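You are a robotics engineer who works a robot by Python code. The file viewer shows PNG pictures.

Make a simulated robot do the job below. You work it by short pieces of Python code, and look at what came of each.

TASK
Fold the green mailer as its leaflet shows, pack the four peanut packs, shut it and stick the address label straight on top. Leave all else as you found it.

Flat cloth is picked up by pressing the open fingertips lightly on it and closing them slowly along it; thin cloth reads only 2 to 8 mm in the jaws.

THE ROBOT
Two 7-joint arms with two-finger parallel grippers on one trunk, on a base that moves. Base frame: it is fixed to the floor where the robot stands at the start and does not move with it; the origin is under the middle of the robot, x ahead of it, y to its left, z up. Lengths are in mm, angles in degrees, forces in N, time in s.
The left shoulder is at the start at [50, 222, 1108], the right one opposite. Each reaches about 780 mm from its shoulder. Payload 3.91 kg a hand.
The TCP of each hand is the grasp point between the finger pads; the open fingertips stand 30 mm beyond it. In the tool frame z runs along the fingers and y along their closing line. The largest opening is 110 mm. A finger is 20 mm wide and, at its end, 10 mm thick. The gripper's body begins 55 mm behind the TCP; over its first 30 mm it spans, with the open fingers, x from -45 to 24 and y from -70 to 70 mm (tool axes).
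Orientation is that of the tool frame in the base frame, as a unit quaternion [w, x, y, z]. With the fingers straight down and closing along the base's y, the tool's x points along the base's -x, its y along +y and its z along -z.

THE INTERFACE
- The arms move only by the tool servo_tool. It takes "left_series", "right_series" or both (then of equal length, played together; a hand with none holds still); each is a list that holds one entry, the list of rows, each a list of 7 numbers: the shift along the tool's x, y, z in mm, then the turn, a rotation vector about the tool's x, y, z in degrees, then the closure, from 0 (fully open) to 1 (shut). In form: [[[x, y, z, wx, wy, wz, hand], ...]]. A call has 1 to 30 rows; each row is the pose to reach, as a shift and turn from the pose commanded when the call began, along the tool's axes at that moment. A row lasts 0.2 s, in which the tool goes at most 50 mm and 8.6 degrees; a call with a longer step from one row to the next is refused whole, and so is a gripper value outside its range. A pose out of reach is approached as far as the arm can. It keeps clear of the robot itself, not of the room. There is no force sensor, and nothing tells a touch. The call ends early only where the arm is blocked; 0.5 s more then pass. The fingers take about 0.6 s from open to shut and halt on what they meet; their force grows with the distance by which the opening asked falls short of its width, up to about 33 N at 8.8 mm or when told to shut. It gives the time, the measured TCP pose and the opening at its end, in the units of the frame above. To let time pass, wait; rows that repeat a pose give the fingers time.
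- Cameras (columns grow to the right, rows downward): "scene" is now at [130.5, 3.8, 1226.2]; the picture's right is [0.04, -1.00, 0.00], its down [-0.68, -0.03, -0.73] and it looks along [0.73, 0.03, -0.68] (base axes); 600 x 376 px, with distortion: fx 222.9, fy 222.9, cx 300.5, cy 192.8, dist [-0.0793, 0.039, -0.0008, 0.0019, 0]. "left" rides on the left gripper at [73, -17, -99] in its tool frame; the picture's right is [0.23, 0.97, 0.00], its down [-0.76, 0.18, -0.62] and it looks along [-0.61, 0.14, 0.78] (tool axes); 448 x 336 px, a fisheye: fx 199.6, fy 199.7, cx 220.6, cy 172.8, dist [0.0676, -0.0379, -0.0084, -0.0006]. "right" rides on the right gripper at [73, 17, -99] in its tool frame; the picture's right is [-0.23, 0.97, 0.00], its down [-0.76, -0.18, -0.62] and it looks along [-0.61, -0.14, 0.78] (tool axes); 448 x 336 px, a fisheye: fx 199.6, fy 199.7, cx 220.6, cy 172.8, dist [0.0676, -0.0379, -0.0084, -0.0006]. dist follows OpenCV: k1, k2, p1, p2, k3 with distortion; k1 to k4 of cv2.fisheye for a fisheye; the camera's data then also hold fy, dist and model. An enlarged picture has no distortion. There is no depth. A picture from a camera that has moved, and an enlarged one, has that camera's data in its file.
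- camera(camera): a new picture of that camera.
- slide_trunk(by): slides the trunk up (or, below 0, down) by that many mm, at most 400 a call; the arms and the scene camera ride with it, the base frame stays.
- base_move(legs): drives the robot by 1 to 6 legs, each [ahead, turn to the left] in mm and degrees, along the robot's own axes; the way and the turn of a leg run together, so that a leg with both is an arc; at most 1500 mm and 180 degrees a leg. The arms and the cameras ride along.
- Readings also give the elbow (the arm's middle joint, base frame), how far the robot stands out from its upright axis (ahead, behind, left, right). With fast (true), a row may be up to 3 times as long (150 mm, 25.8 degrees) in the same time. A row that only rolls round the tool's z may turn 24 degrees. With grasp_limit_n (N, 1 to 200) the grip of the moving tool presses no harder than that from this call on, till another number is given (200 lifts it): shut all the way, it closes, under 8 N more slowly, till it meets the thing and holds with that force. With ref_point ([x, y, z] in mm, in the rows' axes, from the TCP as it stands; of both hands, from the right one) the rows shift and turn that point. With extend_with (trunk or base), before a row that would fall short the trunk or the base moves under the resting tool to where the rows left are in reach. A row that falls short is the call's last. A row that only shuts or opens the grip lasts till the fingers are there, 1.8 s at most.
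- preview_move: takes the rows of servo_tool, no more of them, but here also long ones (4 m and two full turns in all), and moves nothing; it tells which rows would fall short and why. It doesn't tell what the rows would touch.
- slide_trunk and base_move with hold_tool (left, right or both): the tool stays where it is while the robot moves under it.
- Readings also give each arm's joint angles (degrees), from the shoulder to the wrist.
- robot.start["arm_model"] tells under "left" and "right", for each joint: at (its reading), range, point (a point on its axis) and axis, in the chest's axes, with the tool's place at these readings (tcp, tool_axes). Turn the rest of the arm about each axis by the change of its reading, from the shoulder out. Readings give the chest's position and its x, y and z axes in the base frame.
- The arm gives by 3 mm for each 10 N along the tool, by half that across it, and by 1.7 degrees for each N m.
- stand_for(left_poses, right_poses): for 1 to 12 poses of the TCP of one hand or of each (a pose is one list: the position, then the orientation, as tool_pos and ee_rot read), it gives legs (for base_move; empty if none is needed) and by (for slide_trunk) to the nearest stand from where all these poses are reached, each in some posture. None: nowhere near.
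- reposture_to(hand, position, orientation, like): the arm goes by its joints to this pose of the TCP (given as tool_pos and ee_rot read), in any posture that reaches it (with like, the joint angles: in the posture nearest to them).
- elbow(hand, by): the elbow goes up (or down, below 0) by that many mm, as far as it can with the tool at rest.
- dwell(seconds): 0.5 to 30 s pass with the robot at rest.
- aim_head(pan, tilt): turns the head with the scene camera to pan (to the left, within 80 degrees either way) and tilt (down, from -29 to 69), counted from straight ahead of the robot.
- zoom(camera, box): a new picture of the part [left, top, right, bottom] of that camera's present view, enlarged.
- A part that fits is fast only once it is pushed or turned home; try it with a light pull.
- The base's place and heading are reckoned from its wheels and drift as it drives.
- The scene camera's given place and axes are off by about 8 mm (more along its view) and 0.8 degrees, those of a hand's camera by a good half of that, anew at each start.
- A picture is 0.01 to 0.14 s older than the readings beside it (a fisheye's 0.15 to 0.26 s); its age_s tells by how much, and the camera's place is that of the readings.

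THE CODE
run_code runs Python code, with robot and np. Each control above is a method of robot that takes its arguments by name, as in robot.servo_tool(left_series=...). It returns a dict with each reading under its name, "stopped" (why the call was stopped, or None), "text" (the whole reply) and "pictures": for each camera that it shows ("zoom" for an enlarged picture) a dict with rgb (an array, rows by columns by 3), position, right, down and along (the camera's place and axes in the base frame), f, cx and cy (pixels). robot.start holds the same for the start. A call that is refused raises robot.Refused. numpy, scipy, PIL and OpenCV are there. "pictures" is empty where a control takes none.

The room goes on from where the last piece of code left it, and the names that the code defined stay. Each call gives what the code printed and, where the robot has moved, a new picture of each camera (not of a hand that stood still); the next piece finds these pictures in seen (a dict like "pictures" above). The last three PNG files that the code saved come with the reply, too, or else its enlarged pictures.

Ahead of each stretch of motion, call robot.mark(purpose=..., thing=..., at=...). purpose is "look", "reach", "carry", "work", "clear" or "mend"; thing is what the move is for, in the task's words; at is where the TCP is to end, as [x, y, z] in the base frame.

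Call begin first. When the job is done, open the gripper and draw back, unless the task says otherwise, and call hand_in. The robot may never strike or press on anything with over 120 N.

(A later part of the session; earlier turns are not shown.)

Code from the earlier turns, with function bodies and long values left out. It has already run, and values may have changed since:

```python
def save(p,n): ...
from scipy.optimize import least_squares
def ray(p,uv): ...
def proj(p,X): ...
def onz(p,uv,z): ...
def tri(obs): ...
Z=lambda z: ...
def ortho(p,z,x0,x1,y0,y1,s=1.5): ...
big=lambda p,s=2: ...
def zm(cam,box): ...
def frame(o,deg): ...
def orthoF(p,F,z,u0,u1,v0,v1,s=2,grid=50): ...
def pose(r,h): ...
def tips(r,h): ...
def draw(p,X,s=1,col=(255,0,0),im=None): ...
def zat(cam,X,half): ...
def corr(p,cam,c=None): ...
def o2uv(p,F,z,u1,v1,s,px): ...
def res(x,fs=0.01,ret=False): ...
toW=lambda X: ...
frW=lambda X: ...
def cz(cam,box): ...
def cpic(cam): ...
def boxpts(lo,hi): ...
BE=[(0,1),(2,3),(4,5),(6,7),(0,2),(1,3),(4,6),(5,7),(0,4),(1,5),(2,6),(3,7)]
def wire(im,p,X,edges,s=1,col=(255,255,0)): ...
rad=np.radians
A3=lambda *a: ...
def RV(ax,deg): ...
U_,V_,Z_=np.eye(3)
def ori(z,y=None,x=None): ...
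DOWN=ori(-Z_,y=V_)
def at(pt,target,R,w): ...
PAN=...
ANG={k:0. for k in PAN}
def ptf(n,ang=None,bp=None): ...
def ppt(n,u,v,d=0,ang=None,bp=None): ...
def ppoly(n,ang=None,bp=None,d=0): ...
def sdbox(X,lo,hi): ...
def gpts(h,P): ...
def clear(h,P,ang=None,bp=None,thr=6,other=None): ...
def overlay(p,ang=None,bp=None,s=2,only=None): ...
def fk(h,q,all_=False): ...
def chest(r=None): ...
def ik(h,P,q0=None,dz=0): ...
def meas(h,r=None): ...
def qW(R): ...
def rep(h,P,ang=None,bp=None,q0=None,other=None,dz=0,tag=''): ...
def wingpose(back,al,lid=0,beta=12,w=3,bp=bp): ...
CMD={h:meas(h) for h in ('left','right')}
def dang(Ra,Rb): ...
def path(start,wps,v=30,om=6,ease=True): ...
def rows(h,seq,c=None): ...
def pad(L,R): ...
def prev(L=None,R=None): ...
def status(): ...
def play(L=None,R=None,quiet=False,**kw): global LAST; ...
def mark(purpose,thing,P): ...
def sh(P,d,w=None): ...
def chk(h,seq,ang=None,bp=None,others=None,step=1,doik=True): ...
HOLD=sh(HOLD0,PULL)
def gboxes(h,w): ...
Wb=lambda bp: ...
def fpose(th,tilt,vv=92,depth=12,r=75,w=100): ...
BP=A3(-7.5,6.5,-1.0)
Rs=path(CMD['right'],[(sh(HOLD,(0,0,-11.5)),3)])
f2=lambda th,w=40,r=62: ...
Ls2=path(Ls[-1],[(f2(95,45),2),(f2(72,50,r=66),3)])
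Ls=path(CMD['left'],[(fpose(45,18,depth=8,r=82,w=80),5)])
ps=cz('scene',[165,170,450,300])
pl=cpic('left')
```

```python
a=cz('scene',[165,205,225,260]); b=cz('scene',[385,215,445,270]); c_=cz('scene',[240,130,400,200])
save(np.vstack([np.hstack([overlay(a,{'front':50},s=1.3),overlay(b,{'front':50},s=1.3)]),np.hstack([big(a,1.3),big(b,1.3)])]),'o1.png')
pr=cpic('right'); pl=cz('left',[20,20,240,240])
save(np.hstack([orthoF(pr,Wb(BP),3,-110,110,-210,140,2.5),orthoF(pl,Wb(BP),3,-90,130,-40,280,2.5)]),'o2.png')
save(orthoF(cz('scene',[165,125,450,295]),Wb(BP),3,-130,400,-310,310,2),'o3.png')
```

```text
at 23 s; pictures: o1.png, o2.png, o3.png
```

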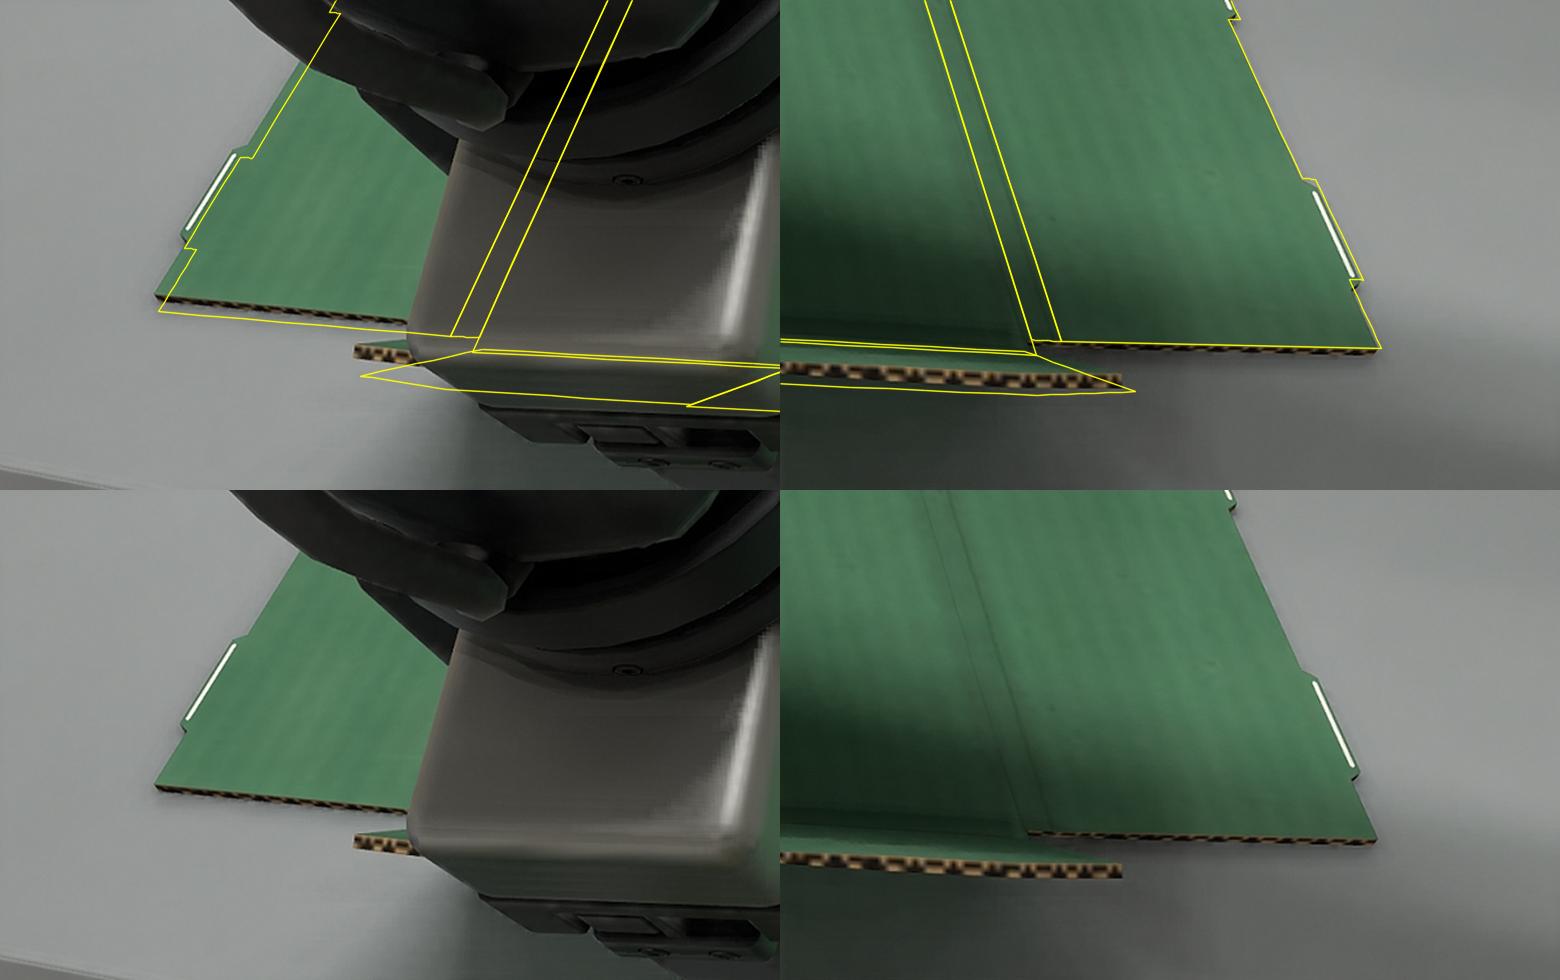

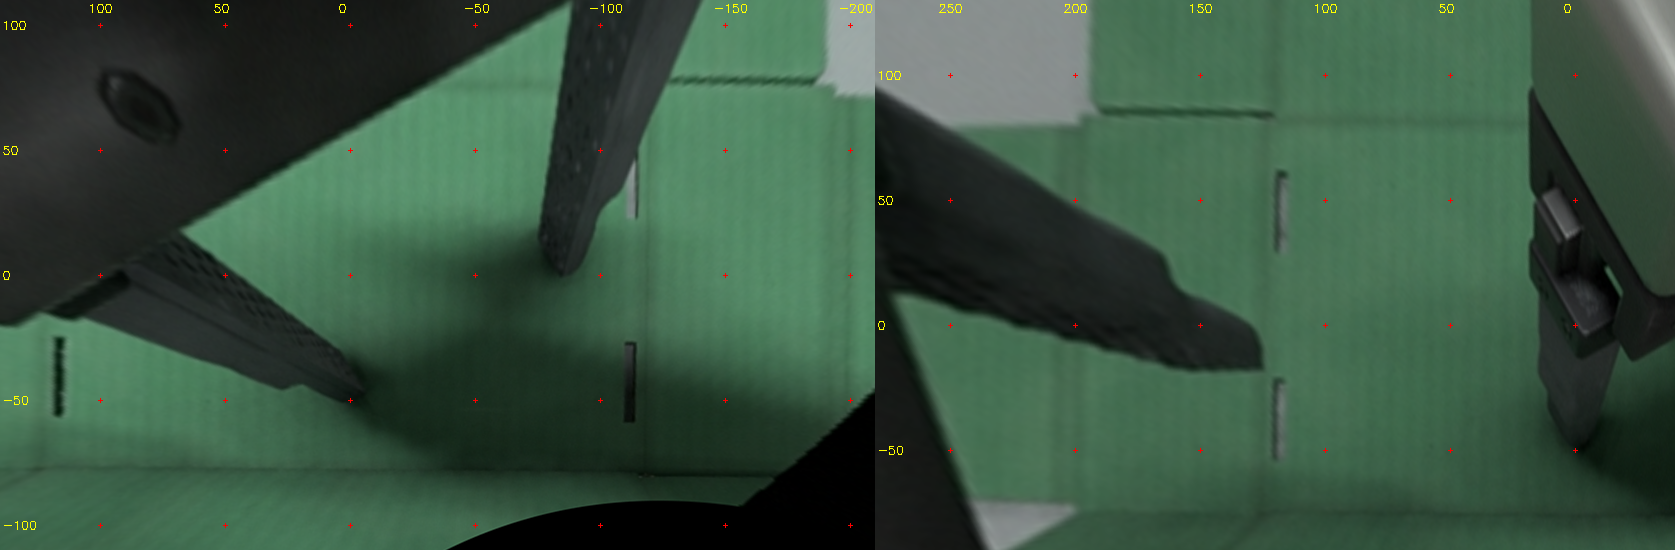

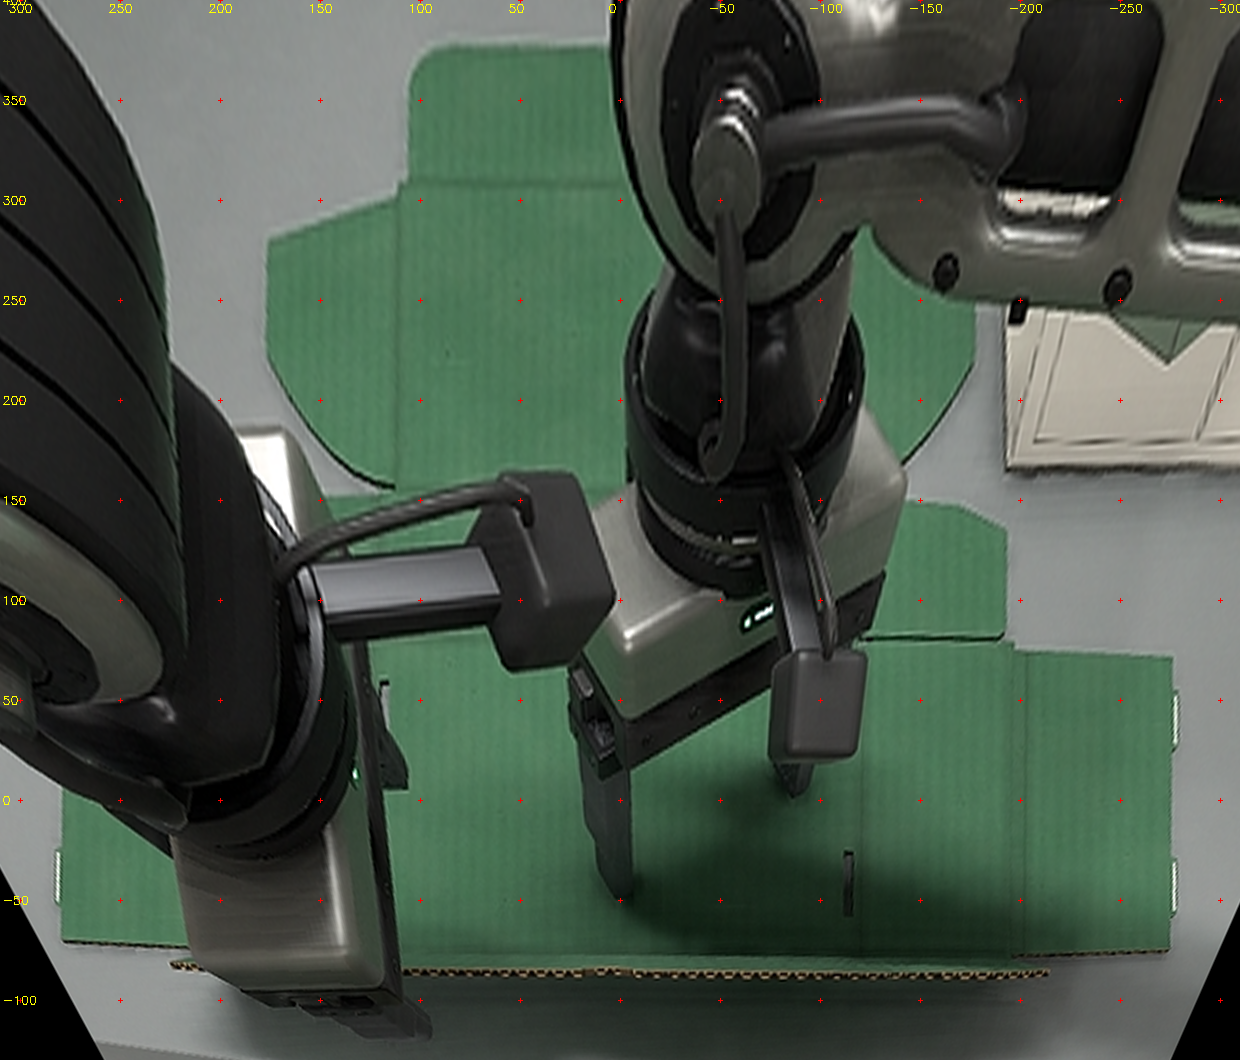

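```python
BP=A3(-6.2,7.8,-1.5); ANG['front']=52
RB=lambda:RV(Z_,BP[2])
def hold(u,v,pitch,yaw=0,w=90):
    R=RB()@RV(Z_,yaw)@RV(V_,-pitch)@DOWN
    return at((10 if pitch>0 else 0,0,30),ppt('base',u,v,1.5),R,w)
for u in (-25,-35):
  for pitch in (30,38,45,52):
    P=hold(u,-25,pitch); q,e=ik('right',P); print(u,pitch,np.round(q),round(e,1))
    for b in (135,145): print('     ',b,{k:v for k,v in clear('right',P,{'back':b,'lid':3},thr=3).items() if 'tip' not in k})
def stickL(g): return RB()@RV(U_,-g)@ori(-Z_,y=-U_)
q=None
print(stickL(60))
q=rep('left',at((10,0,30),ppt('ebL',118,194,-1.5),stickL(0),0))
for th in (30,60,90,120,145):
    P=at((10,0,30),ppt('back',78.6+57,113,-1.5,{'back':th}),stickL(60),0)
    q=rep('left',P,{'back':th,'ebL':30*max(0,np.cos(rad(th)))},None,q,hold(-35,-25,45),tag=str(th))
```

```text
-25 30 [  85.   17.  -97.  113. -128.   89.  -81.] 0.0
      135 {'body/lid': -17.9, 'neck/lid': -22.4, 'neck/tuck': -11.0, 'wrist/tuck': -41.6}
      145 {'fin+/lid': -0.6, 'fin-/lid': -0.6, 'body/lid': -24.3, 'neck/lid': -16.2, 'neck/tuck': -14.6, 'wrist/tuck': -5.2}
-25 38 [  82.   17.  -98.  117. -139.   93.  -77.] 0.0
      135 {'body/lid': -5.4, 'neck/lid': -4.6, 'neck/tuck': -5.8, 'wrist/tuck': -23.3}
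      145 {'body/lid': -23.0, 'neck/lid': -20.7, 'neck/tuck': -20.7, 'wrist/tuck': -24.7}
-25 45 [  79.   16. -100.  119. -148.   97.  -74.] 0.0
      135 {}
      145 {'body/lid': -22.1, 'neck/lid': -18.8, 'neck/tuck': -22.3, 'wrist/tuck': -41.3}
-25 52 [  78.   15. -103.  121. -158.  100.  -72.] 0.0
      135 {'body/front': -0.5}
      145 {'body/front': -0.5, 'body/lid': -11.4, 'neck/lid': -6.9, 'neck/tuck': -9.0, 'wrist/tuck': -20.9}
-35 30 [  84.   17.  -97.  114. -128.   90.  -80.] 0.0
      135 {'body/lid': -12.4, 'neck/lid': -17.7, 'neck/tuck': -16.0, 'wrist/tuck': -44.2}
      145 {'body/lid': -23.9, 'neck/lid': -15.1, 'neck/tuck': -19.5, 'wrist/tuck': -9.2}
-35 38 [  81.   17.  -98.  118. -139.   94.  -76.] 0.0
      135 {'body/lid': 0.3, 'neck/tuck': -0.2, 'wrist/tuck': -15.4}
      145 {'body/lid': -24.5, 'neck/lid': -14.5, 'neck/tuck': -22.1, 'wrist/tuck': -28.4}
-35 45 [  79.   16. -100.  121. -149.   98.  -73.] 0.0
      135 {}
      145 {'body/lid': -18.4, 'neck/lid': -11.7, 'neck/tuck': -20.1, 'wrist/tuck': -34.2}
-35 52 [  77.   14. -104.  122. -158.  102.  -71.] 0.0
      135 {'body/front': -6.6}
      145 {'body/front': -6.6, 'body/lid': -6.3, 'neck/lid': -0.7, 'neck/tuck': -4.4, 'wrist/tuck': -14.7}
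[[-0.  -1.  -0. ]
 [-0.5  0.  -0.9]
 [ 0.9  0.  -0.5]]
 tcp [117.1 208.6  30. ] q [ 90.  28. -99.  59. -85.  82. -61.] err 0.0 {'tip+/ebL': -1.5, 'tip-/ebL': -1.5, 'tip+/table': 0.0, 'tip-/table': 0.0}
30 tcp [126.2 148.4  35. ] q [ 69.  29. -68.  40. -50.  80. -92.] err 0.0 {'tip+/back': -5.7, 'tip-/back': -1.9, 'tip+/ebL': -6.0, 'tip-/ebL': -2.5, 'fin+/ebL': -8.0, 'fin-/ebL': -2.8, 'body/ebL': 5.0}
60 tcp [105.9 148.9  56.5] q [ 68.  36. -68.  54. -50.  76. -86.] err 0.0 {'tip+/back': -5.2, 'tip-/back': -1.2, 'tip+/ebL': -6.4, 'tip-/ebL': -1.5, 'fin+/ebL': -8.4, 'fin-/ebL': -1.9}
90 tcp [ 77.6 149.6  64.8] q [ 66.  42. -68.  66. -49.  72. -81.] err 0.0 {'tip+/back': -3.0, 'tip-/back': -0.0, 'tip+/ebL': -3.0, 'tip-/ebL': -0.0, 'fin+/ebL': -3.0, 'fin-/ebL': -0.0, 'cam/wL': -1.0}
120 tcp [ 49.  150.4  58. ] q [ 63.  48. -67.  76. -49.  68. -79.] err 0.0 {'tip+/back': -3.3, 'tip-/back': -3.4, 'tip+/ebL': -6.2, 'tip-/ebL': -5.3, 'fin+/ebL': -8.7, 'fin-/ebL': -0.3}
145 tcp [ 30.3 150.9  41.8] q [ 60.  50. -68.  81. -49.  65. -80.] err 0.0 {'tip+/back': -3.9, 'tip-/back': -4.6, 'tip+/ebL': -5.0, 'tip-/ebL': -5.7, 'fin+/ebL': -5.9, 'fin-/ebL': -0.6}
at 23 s; pictures: none, as the robot has not moved
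```

```python
H2=hold(-33,-22,44)
def press(P,F):
    z=P[1][:,2]; f=A3(0,0,-F); d=0.15*f+0.15*(f@z)*z
    return sh(P,d)
c0=CMD['right']; m0=meas('right')
Rs=path(c0,[(sh(c0,(0,0,22)),2),(sh(H2,(-3,0,10)),8),(press(H2,32),4)])
def hookE(phi,g,over=0,dz=0,r=40):
    P=at((10,0,30),ppt('ebL',78.6+r,194-over,-1.5,{'ebL':phi}),stickL(g),0); return sh(P,(0,0,dz))
E0=hookE(0,0,-8,6)
c=CMD['left']
Ls=path(c,[(sh(c,(10,25,35),60),3),(sh(E0,(-30,0,50)),8),(E0,4)])
chk('left',Ls,others=Rs,step=3); chk('right',Rs,step=3); prev(Ls,Rs)
```

```text
0 tcp [-110.8  106.6  103.7] q [ 109.   40. -103.  134.  -98.   80.    5.] err 0.0 {}
3 tcp [-91.3 137.  125.8] q [ 112.   47. -102.  131.  -93.   81.   -6.] err 0.0 {}
6 tcp [-12.7 180.6 113.9] q [ 107.   48. -103.  109.  -87.   82.  -30.] err 0.0 {}
9 tcp [ 72.1 213.8  93.6] q [ 100.   38. -102.   78.  -81.   86.  -52.] err 0.0 {}
12 tcp [108.1 216.6  58.7] q [  95.   31. -103.   64.  -81.   83.  -60.] err 0.0 {}
14 tcp [117.9 216.6  36. ] q [  93.   29. -103.   59.  -82.   81.  -62.] err 0.0 {}
0 tcp [-25.  -35.   31.1] q [  90.   18.  -97.   92.  -90.   83. -136.] err 0.0 {'tip+/base': -1.9, 'tip-/base': -1.9, 'tip+/table': 1.1, 'tip-/table': 1.1}
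3 tcp [-27.2 -33.5  43.5] q [  91.   19.  -96.   95.  -92.   82. -132.] err 0.0 {}
6 tcp [-39.3 -25.   43.1] q [  90.   21.  -98.  110. -113.   81. -104.] err 0.0 {'tip+/base': 5.7}
9 tcp [-52.5 -15.7  42.3] q [  87.   17. -101.  120. -136.   91.  -76.] err 0.0 {}
12 tcp [-56. -13.  40.] q [  85.   14. -103.  121. -142.   96.  -69.] err 0.0 {}
15 tcp [-51.9 -13.   26.7] q [  84.   14. -105.  119. -144.   94.  -69.] err 0.0 {'tip+/base': -2.3, 'tip-/base': -2.3, 'tip+/table': -1.9, 'tip-/table': -1.9}
16 tcp [-51.  -13.   24.2] q [  84.   14. -105.  119. -145.   94.  -69.] err 0.0 {'tip+/base': -4.3, 'tip-/base': -4.3, 'tip+/table': -4.3, 'tip-/table': -4.3}
PREVIEW every row is in reach
at 23 s; pictures: scene
```

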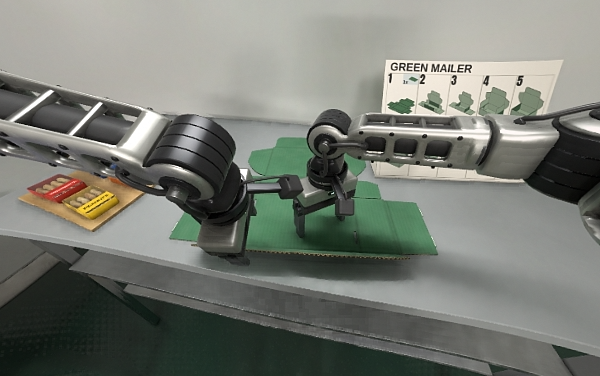

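```python
mark('reach','green mailer: back wall',Ls[-1])
play(Ls,Rs)
pl=cpic('left'); zl=cz('left',[150,60,320,230])
save(overlay(zl),'o1.png')
save(orthoF(zl,Wb(BP),3,60,190,120,250,6,grid=10),'o2.png')
```

```text
left tcp [117.5 217.5  37.3] err [-0.4  0.9  1.3] rot [-0.1 -0.1 -0.1] w 0.1/0.0 q [  95.   29. -106.   59.  -79.   80.  -62.]
right tcp [-53.1 -12.6  32.1] err [-2.1  0.4  7.9] rot [ 0.  -0.5  0.1] w 90.5/90.0 q [  90.   13. -109.  120. -140.   91.  -65.]
chest [-461.6   -5.4  255.5] t 26.9
at 27 s; pictures: scene, right, left, o1.png, o2.png
```

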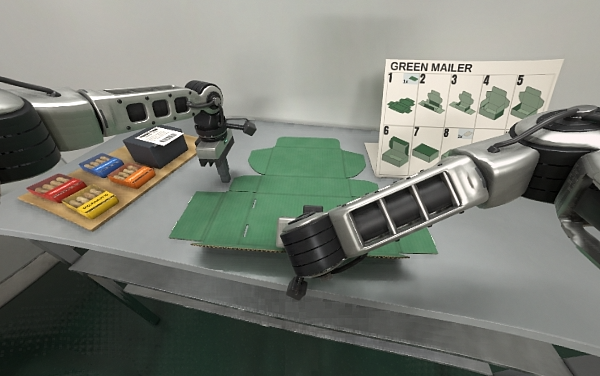

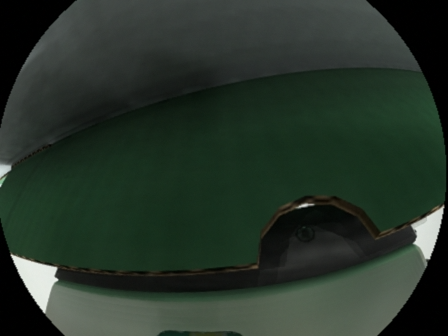

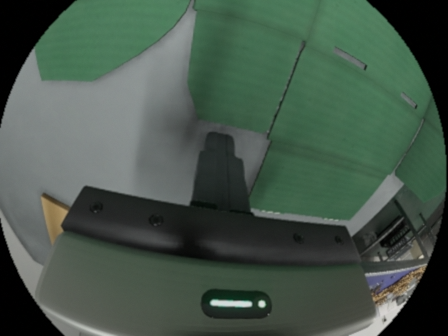

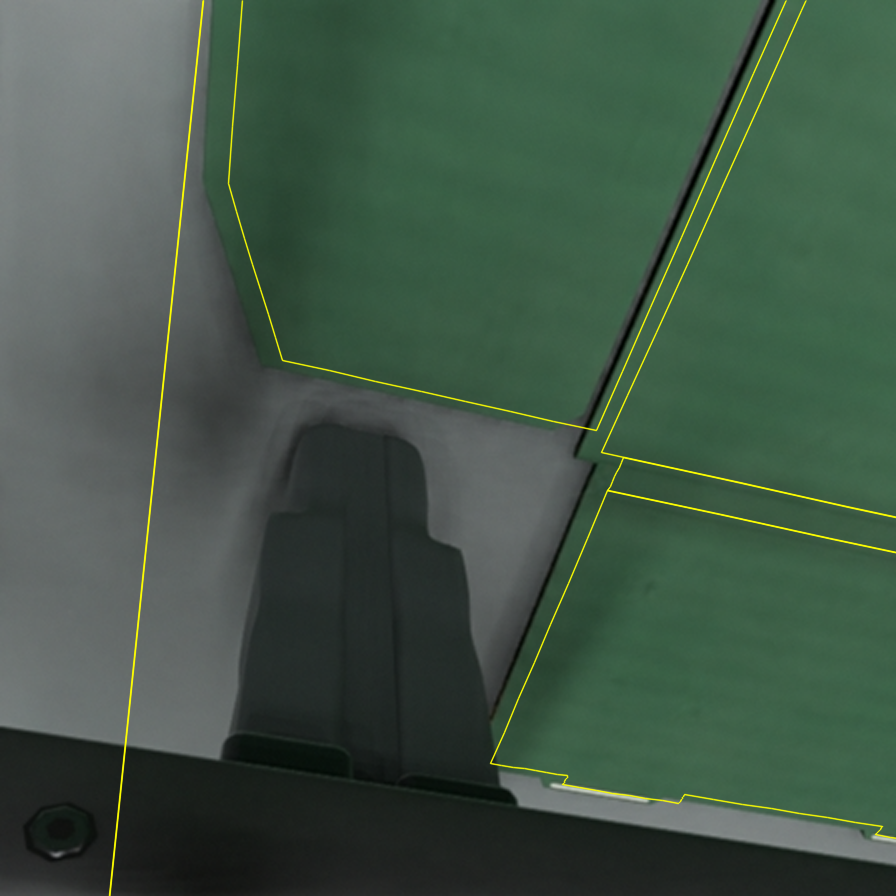

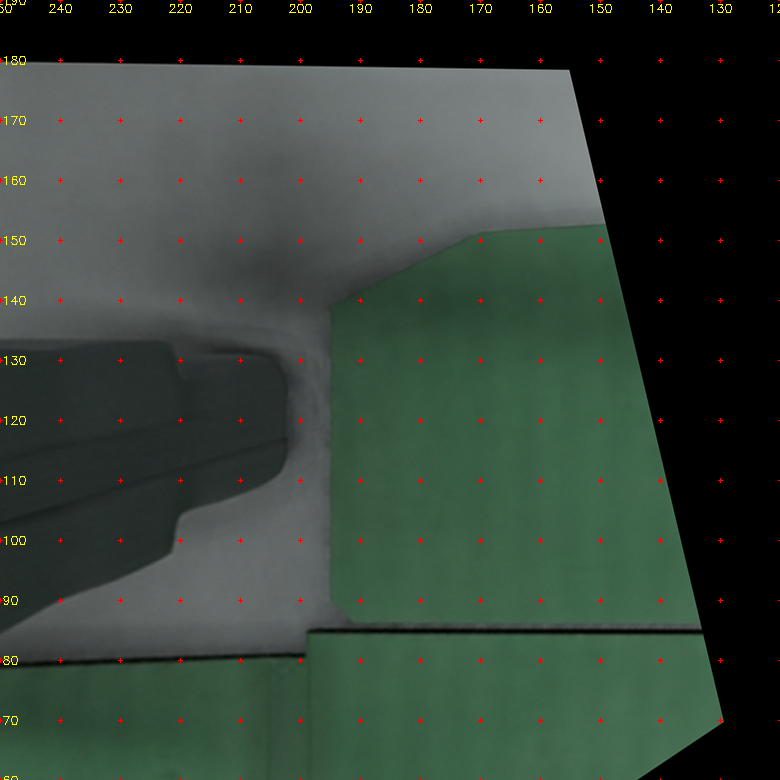

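```python
def drawhand(im,p,h,s=2,P=None,which=('tip+','tip-'),col=(255,0,0)):
    P=P or meas(h)
    for n,lo,hi in gboxes(h,P[2]):
        if n in which: wire(im,p,frW(boxpts(lo,hi)@P[1].T+P[0]),BE,s,col)
    return im
save(drawhand(big(zl,2).copy(),zl,'left'),'o1.png')
ps=cz('scene',[195,150,265,210]); save(drawhand(overlay(ps),ps,'left'),'o2.png')
save(orthoF(cz('scene',[165,125,450,295]),Wb(BP),3,-130,400,-310,310,2),'o3.png')
```

```text
at 27 s; pictures: o1.png, o2.png, o3.png
```

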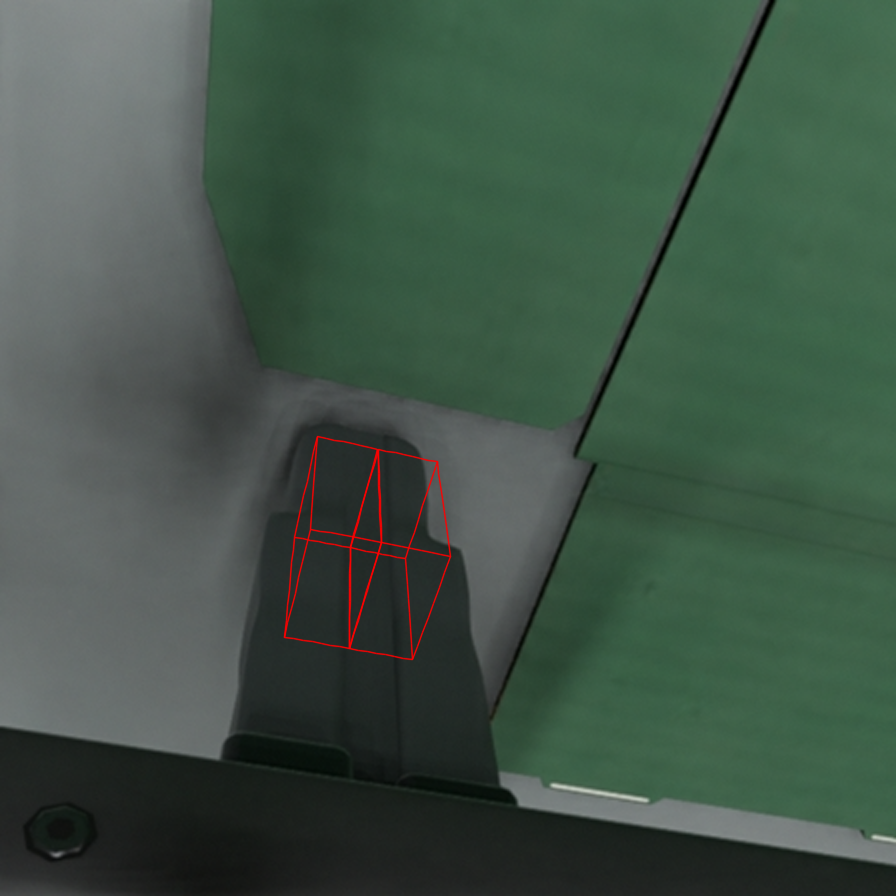

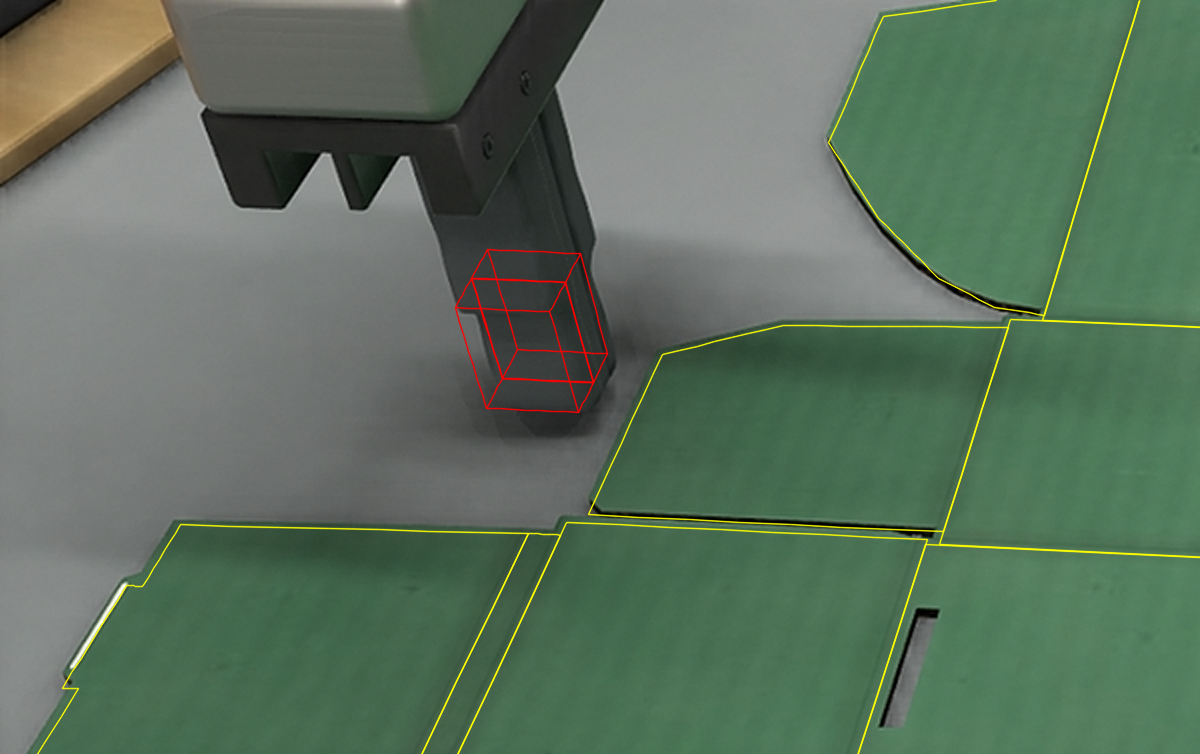

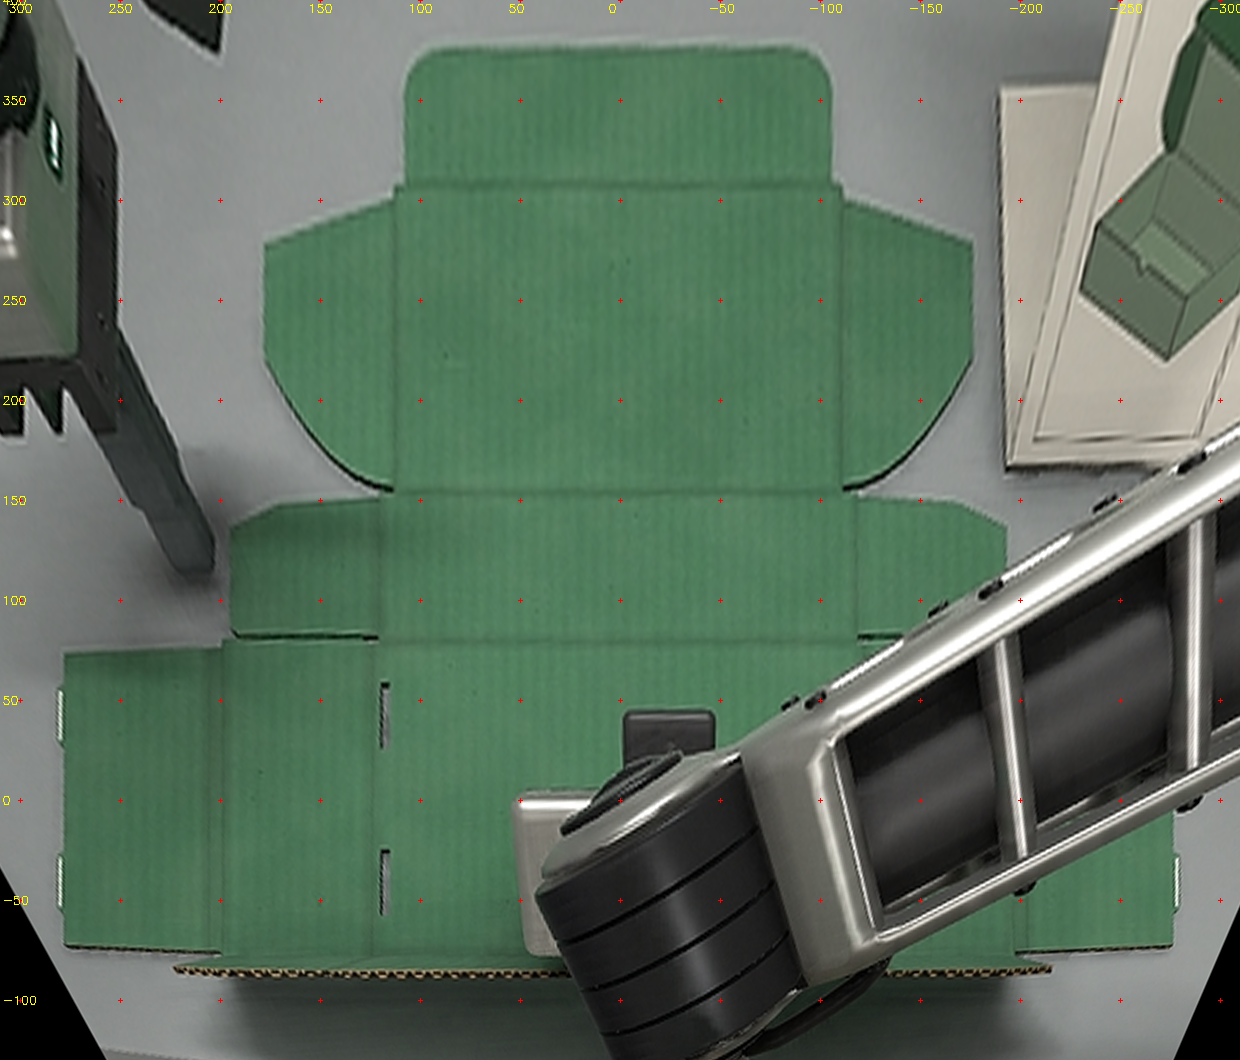

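```python
BP=A3(-5.5,8.6,-1.5)
Ls=path(CMD['left'],[(hookE(0,0,-5,-2.2),3),(hookE(0,0,2.5,-2.0),3)])
mark('work','green mailer: back wall',Ls[-1])
play(Ls)
zl0=cz('left',[150,60,320,230])
Ls=path(CMD['left'],[(hookE(5,1,3,-0.5),2),(hookE(12,5,3.5,0),2),(hookE(22,14,3.5,-0.5),3)])
play(Ls)
zl=cz('left',[150,60,320,230])
save(np.hstack([big(zl0,1.5),big(zl,1.5)]),'o1.png')
ps=cz('scene',[185,135,285,215]); save(overlay(ps,{'ebL':22}),'o2.png')
```

```text
left tcp [118.1 211.7  30.4] err [-0.2  4.8  2.4] rot [ 0.  -0.2  0.2] w 0.1/0.0 q [  94.   28. -106.   59.  -80.   79.  -61.]
right tcp [-52.9 -12.5  32. ] err [-1.9  0.5  7.8] rot [ 0.  -0.7  0.1] w 90.5/90.0 q [  90.   13. -109.  120. -141.   91.  -65.]
chest [-461.8   -5.1  255.4] t 28.2
left tcp [117.8 208.4  53.5] err [-0.5  0.1  0.6] rot [-0.  -0.2 -0.1] w 0.1/0.0 q [ 92.  33. -99.  58. -71.  78. -68.]
right tcp [-51.5 -12.3  31.1] err [-0.5  0.8  6.9] rot [-0.  -0.7 -0.3] w 90.5/90.0 q [  90.   12. -109.  120. -141.   92.  -64.]
chest [-461.4   -5.5  255.4] t 30.6
at 31 s; pictures: scene, left, o1.png, o2.png
```

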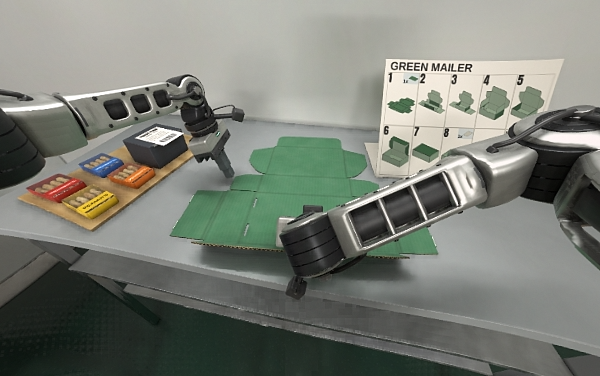

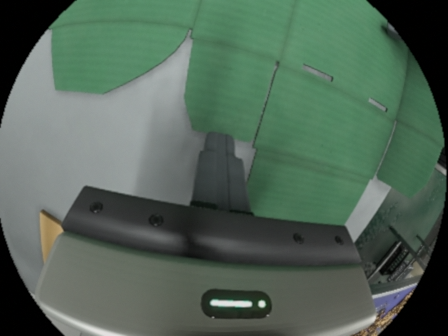

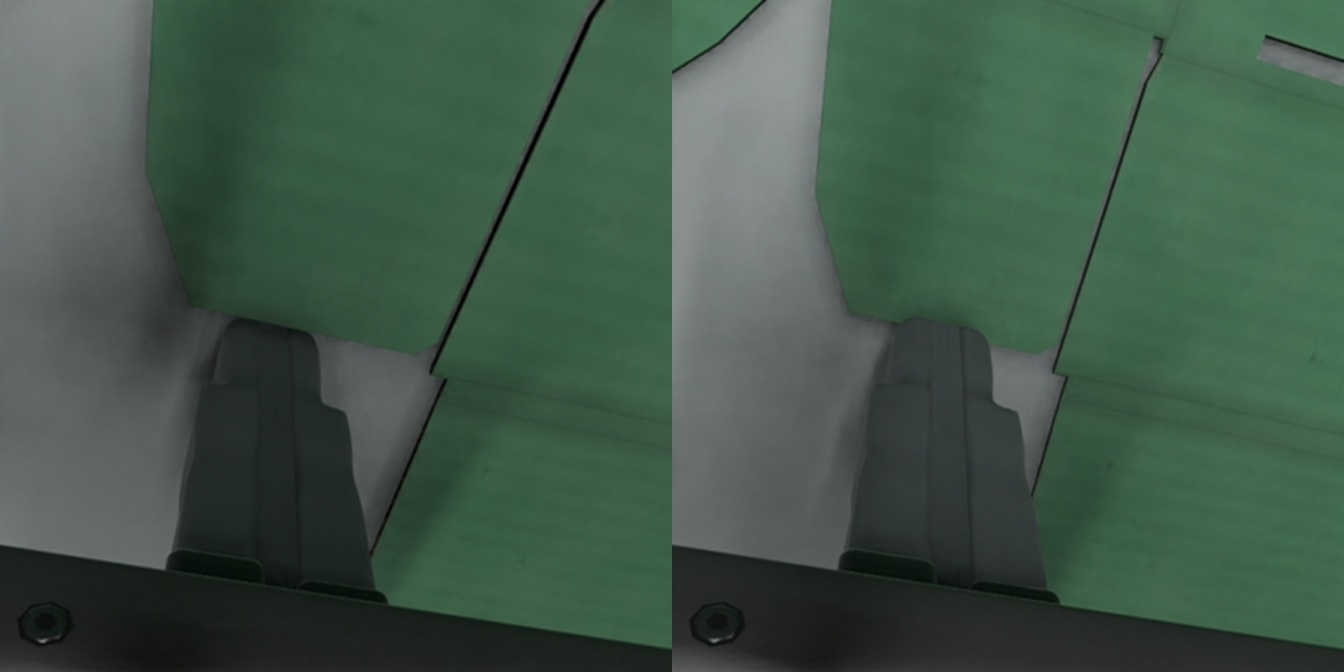

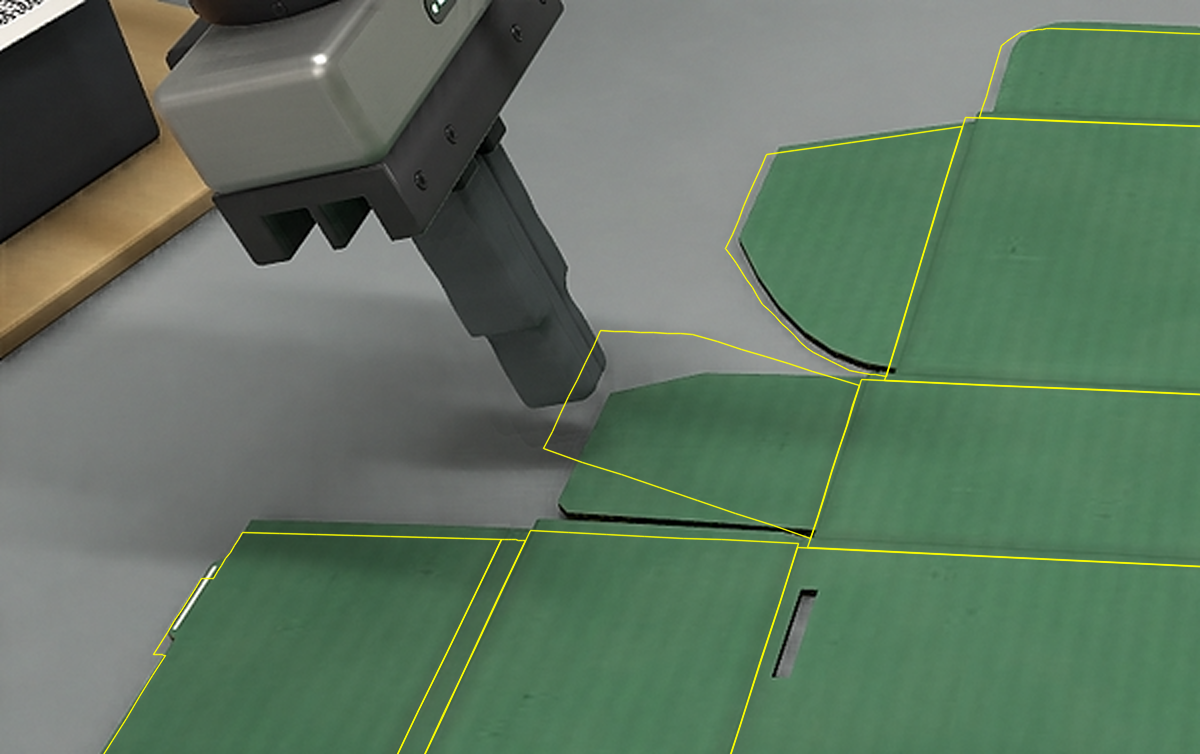

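```python
from scipy.ndimage import map_coordinates
def fitBP(p,edges=None,iters=3,rng=7):
    im=p['rgb'].astype(float); G=(im[...,1]-(im[...,0]+im[...,2])/2); 
    edges=edges or [('iL',(-70,276.8),(-58,276.8)),('iL',(-22,276.8),(22,276.8)),('iL',(58,276.8),(70,276.8)),('iL',(75.7,210),(73.7,272)),('iL',(-75.7,210),(-73.7,272))]+[('iR',(a[0],-a[1]),(b[0],-b[1])) for _,a,b in [(0,(-70,276.8),(-58,276.8)),(0,(-22,276.8),(22,276.8)),(0,(58,276.8),(70,276.8)),(0,(75.7,210),(73.7,272)),(0,(-75.7,210),(-73.7,272))]]+([('wL',(224,177.3),(274,177.3)),('wR',(224,-177.3),(274,-177.3)),('ebL',(90,194),(132,194)),('ebR',(90,-194),(132,-194))] if ANG['back']==0 else [])
    bp=BP.copy()
    for it in range(iters):
        A=[];b=[]
        for n,a,c in edges:
            if any(ANG[k]!=0 for k in (n,PAN[n][0],PAN[PAN[n][0]][0]) if k): continue
            a=np.array(a,float);c=np.array(c,float); t=(c-a)/np.linalg.norm(c-a); nr=np.array([t[1],-t[0]])
            if nr@(a-np.mean(PAN[n][3],0))<0: nr=-nr
            for x in np.linspace(a,c,int(np.linalg.norm(c-a)/4)+1):
                ss=np.linspace(-rng,rng,57); X=np.array([ppt(n,*(x+s*nr),1.5,None,bp) for s in (ss[0],ss[-1])]); X=np.linspace(X[0],X[1],57)
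                uv=proj(p,frW(X)); g=map_coordinates(G,[uv[:,1],uv[:,0]],order=1,cval=-99)
                if g.min()<-50 or g[:5].mean()<14 or g[-5:].mean()>7: continue
                th=(g[:5].mean()+g[-5:].mean())/2; k=np.argmax(g<th)
                if k==0: continue
                s=ss[k-1]+(ss[1]-ss[0])*(g[k-1]-th)/(g[k-1]-g[k]); N=(X[-1]-X[0])[:2]/(2*rng); r=X[28,:2]-bp[:2]
                A.append([N[0],N[1],rad(1)*(r[0]*N[1]-r[1]*N[0])]); b.append(s)
        A=np.array(A);b=np.array(b); s=least_squares(lambda x:A@x-b,np.zeros(3),loss='soft_l1',f_scale=0.5); bp=bp+s.x
    print('fit',np.round(bp,2),'n',len(b),'rms %.2f'%np.median(np.abs(s.fun))); return bp
BP=fitBP(cz('scene',[165,125,450,295]))
FLIP=ori(-Z_,y=-V_)
def padR(g,beta,yaw): return RB()@RV(Z_,yaw)@RV(V_,-beta)@RV(U_,-g)@FLIP
def hookP(phi,g,beta,yaw,over,dz=0,w=100,pt=(10,0),r=48):
    P=at((pt[0],-w/2,30-pt[1]),ppt('ebL',78.6+r,194-over,-1.5,{'ebL':phi}),padR(g,beta,yaw),w); return sh(P,(0,0,dz))
P=hookP(0,2.5,-2,-5,0); print([P[0]+P[1]@A3(x,y,30) for x,y in ((10,-50),(-10,-50),(10,50),(-10,50))])
Ls=path(CMD['left'],[(hookP(0,4,-2,-5,-9,14),12),(hookP(0,2.5,-2,-5,-6,3),2)])
chk('left',Ls,step=3); prev(Ls)
```

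```text
fit [-3.8  8.2 -2.1] n 114 rms 0.24
[array([130. , 197.4,   0. ]), array([110.1, 199.9,   0.7]), array([117.7,  98.2,   4.4]), array([ 97.9, 100.7,   5.1])]
0 tcp [118.2 205.9  52.9] q [  93.   32. -100.   59.  -71.   78.  -62.] err 0.0 {}
3 tcp [117.7 196.   52.6] q [  94.   31. -103.   60.  -71.   78.  -38.] err 0.0 {}
6 tcp [117.  183.7  51.8] q [  96.   28. -106.   60.  -71.   78.  -11.] err 0.0 {}
9 tcp [116.3 171.4  50.4] q [  97.   25. -108.   58.  -71.   79.   11.] err 0.0 {}
12 tcp [115.7 161.7  48.4] q [  97.   22. -109.   56.  -70.   80.   23.] err 0.0 {}
15 tcp [115.3 156.2  35.5] q [  96.   20. -111.   56.  -71.   79.   25.] err 0.0 {'tip+/back': 4.4, 'tip-/ebL': 4.7, 'tip-/table': 2.6}
PREVIEW every row is in reach
at 31 s; pictures: scene, 098_zoom.png
```

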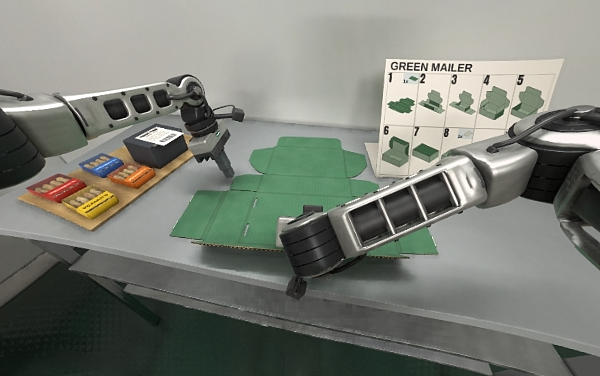

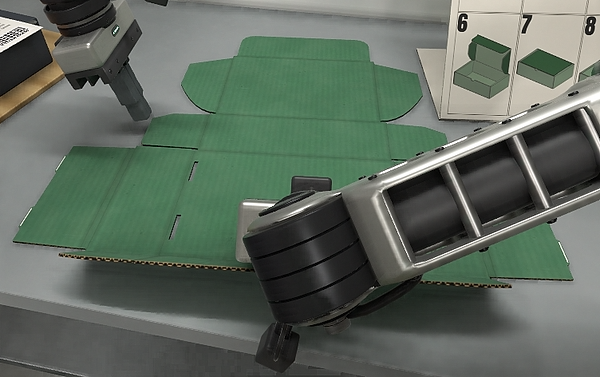

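```python
Ls+=path(Ls[-1],[(hookP(0,2.5,-2,-5,-4,-1.5),2),(hookP(0,2.5,-2,-5,1,-1.5),3)])
mark('mend','green mailer: back wall',Ls[-1])
play(Ls)
zl0=cz('left',[90,80,210,200])
Ls=path(CMD['left'],[(hookP(7,2.5,-2,-5,1.5,0),3)])
play(Ls)
zl=cz('left',[90,80,210,200])
save(np.hstack([big(zl0,1.5),big(zl,1.5)]),'o1.png')
ps=cz('scene',[205,150,275,205]); save(overlay(ps,{'ebL':7}),'o2.png')
```

```text
left tcp [114.6 150.6  32.8] err [-0.5  1.4  1.8] rot [ 0.7 -0.2  0.2] w 100.5/100.0 q [  95.   20. -109.   55.  -74.   80.   26.]
right tcp [-51.4 -12.1  31. ] err [-0.4  0.9  6.8] rot [-0.1 -0.8 -0.3] w 90.5/90.0 q [  90.   13. -109.  120. -141.   92.  -64.]
chest [-461.6   -5.3  255.4] t 35.1
left tcp [116.1 150.5  42.1] err [1.1 2.1 0.7] rot [ 0.1 -0.1 -0. ] w 100.5/100.0 q [  96.   20. -108.   55.  -73.   80.   26.]
right tcp [-51.3 -12.1  31.1] err [-0.3  0.9  6.9] rot [-0.1 -0.8 -0.4] w 90.5/90.0 q [  90.   12. -109.  120. -141.   92.  -64.]
chest [-461.3   -5.3  255.4] t 36.1
at 36 s; pictures: scene, left, o1.png, o2.png
```

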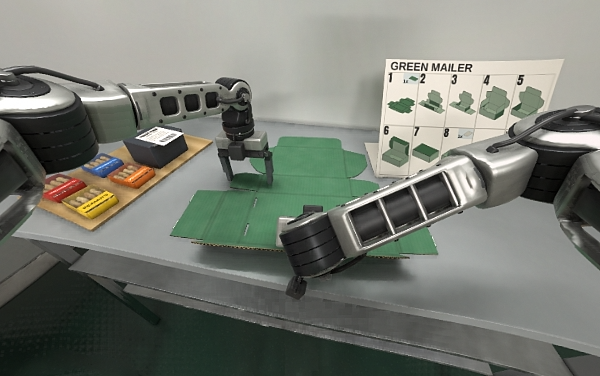

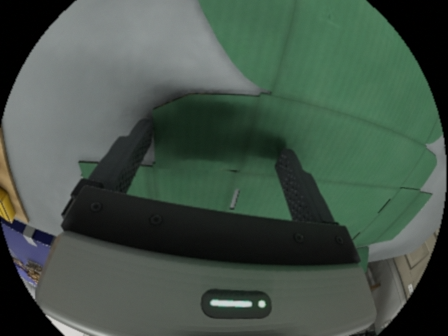

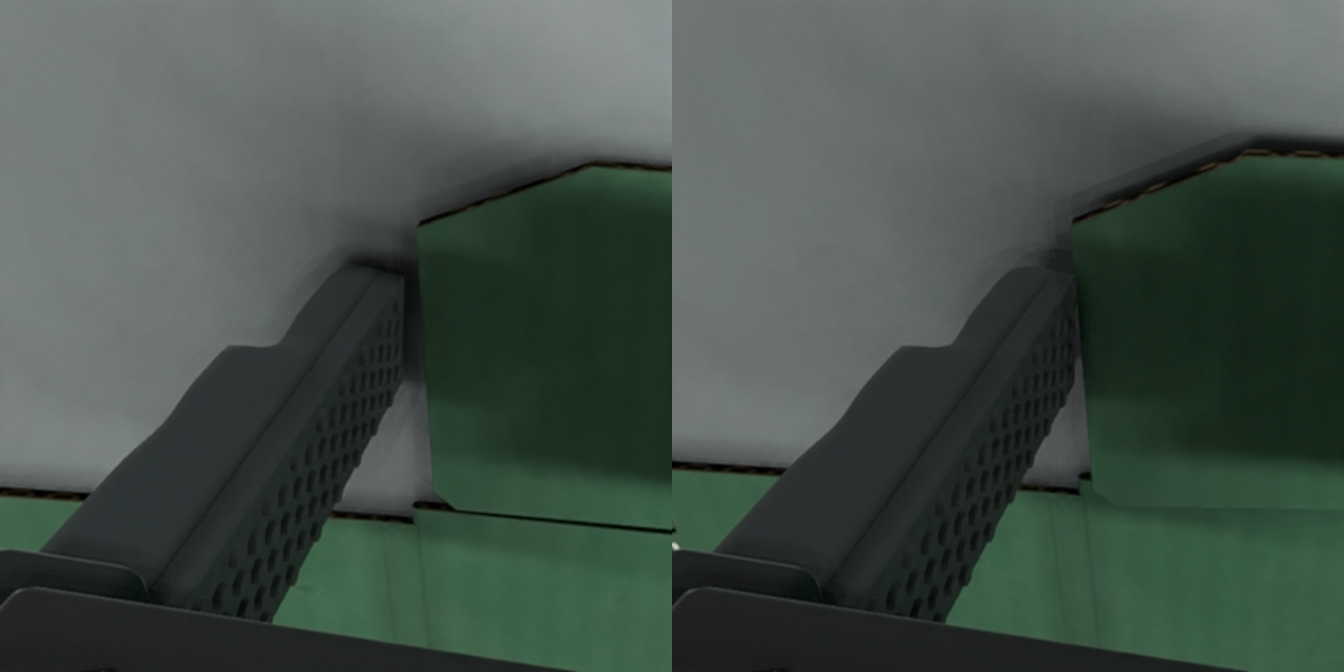

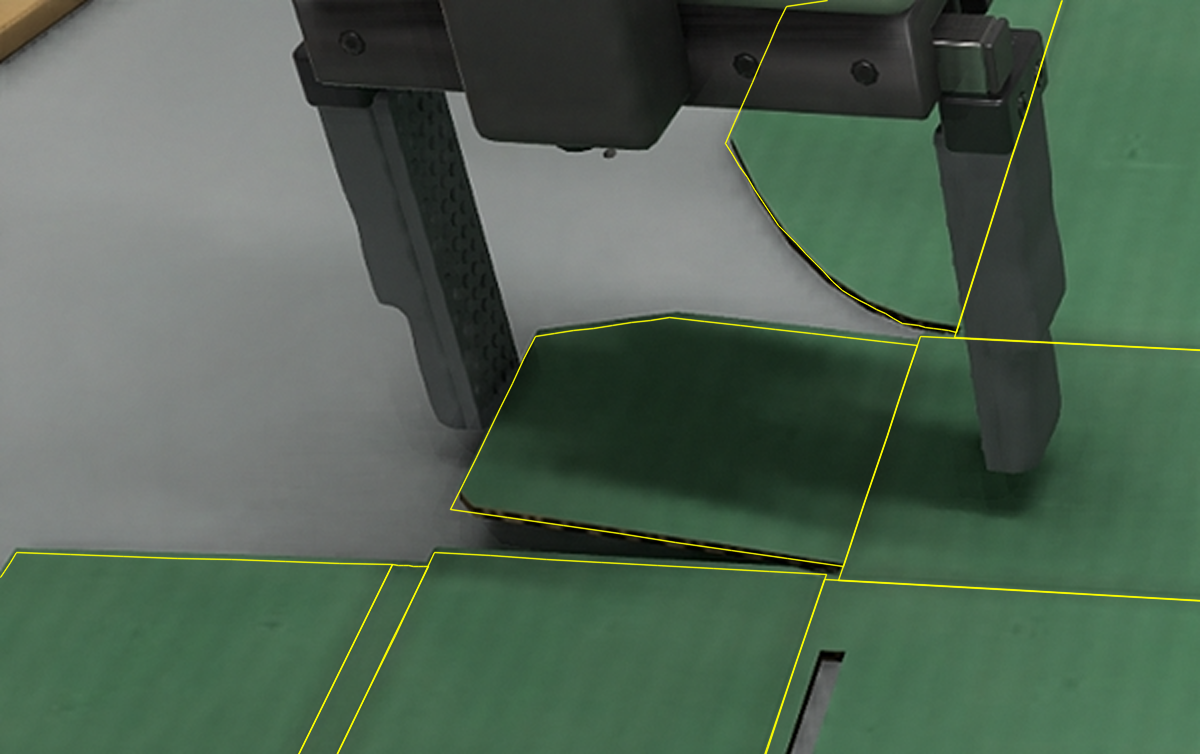

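```python
pA=lambda phi,g,b,y,over=1.8: hookP(phi,g,b,y,over)
pB=lambda phi,g,b,y,over=1.8,d=7.5,w=100: hookP(phi,g,b,y,over,pt=(-10,d),r=26,w=w)
wps=[(pA(9,2,8,-6),2),(pA(10,1.5,25,-6,2),3),(pA(10,1.5,25,0,2),1.5),(pB(10.5,4,25,7,2.2),1.5),(pB(15,14,22,7,2.5),2),(pB(22,26,18,5,2.5),2)]
for P,n in wps: print([P[0]+P[1]@A3(x,y,30) for x,y in ((10,-50),(-10,-50),(-10,50))])
Ls=path(CMD['left'],wps); chk('left',Ls,{'ebL':15},step=4)
mark('work','green mailer: back wall',Ls[-1])
play(Ls)
zl=cz('left',[90,80,210,200]); save(big(zl,1.5),'o1.png')
ps=cz('scene',[195,140,285,210]); save(overlay(ps,{'ebL':20}),'o2.png')
```

```text
[array([129.9, 194.9,  11.4]), array([110.3, 197.7,   8.6]), array([95.6, 98.8, 12.1])]
[array([129.9, 194.5,  12.6]), array([111.9, 197.1,   4.2]), array([96.7, 98.3,  6.5])]
[array([129.9, 194.5,  12.6]), array([111.7, 195.2,   4.2]), array([106.9,  95.3,   6.5])]
[array([129.1, 196.3,  14.9]), array([111. , 194.8,   6.4]), array([116.6,  95.2,  12.7])]
[array([129.1, 193.6,  19.4]), array([110.7, 192. ,  11.9]), array([109.9,  94.6,  34.4])]
[array([128.9, 188.8,  26.9]), array([109.9, 187.8,  20.7]), array([100.9,  97.4,  62.4])]
0 tcp [112.3 148.4  41.4] q [  97.   23. -109.   63.  -76.   76.   30.] err 0.0 {'tip-/ebL': -0.4}
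4 tcp [100.8 149.   36.8] q [  97.   37. -109.   91. -104.   57.   53.] err 0.0 {'tip+/back': 4.0, 'tip-/ebL': -1.0, 'tip-/table': 3.9}
8 tcp [109.3 148.2  46.6] q [  97.   36. -107.   89. -102.   58.   62.] err 0.0 {'tip-/ebL': -1.9}
11 tcp [106.  155.8  70.2] q [ 91.  44. -95.  85. -80.  55.  36.] err 0.0 {'tip-/ebL': -4.1}
left tcp [106.6 156.8  70.8] err [0.6 0.9 0.6] rot [ 0.1 -0.1  0.1] w 100.4/100.0 q [  95.   44. -102.   85.  -76.   51.   35.]
right tcp [-51.2 -13.9  31.1] err [-0.2 -0.9  6.9] rot [ 0.  -0.8 -0.4] w 90.5/90.0 q [  90.   12. -109.  119. -141.   91.  -64.]
chest [-461.9   -5.8  259.1] t 39.1
at 39 s; pictures: scene, left, o1.png, o2.png
```

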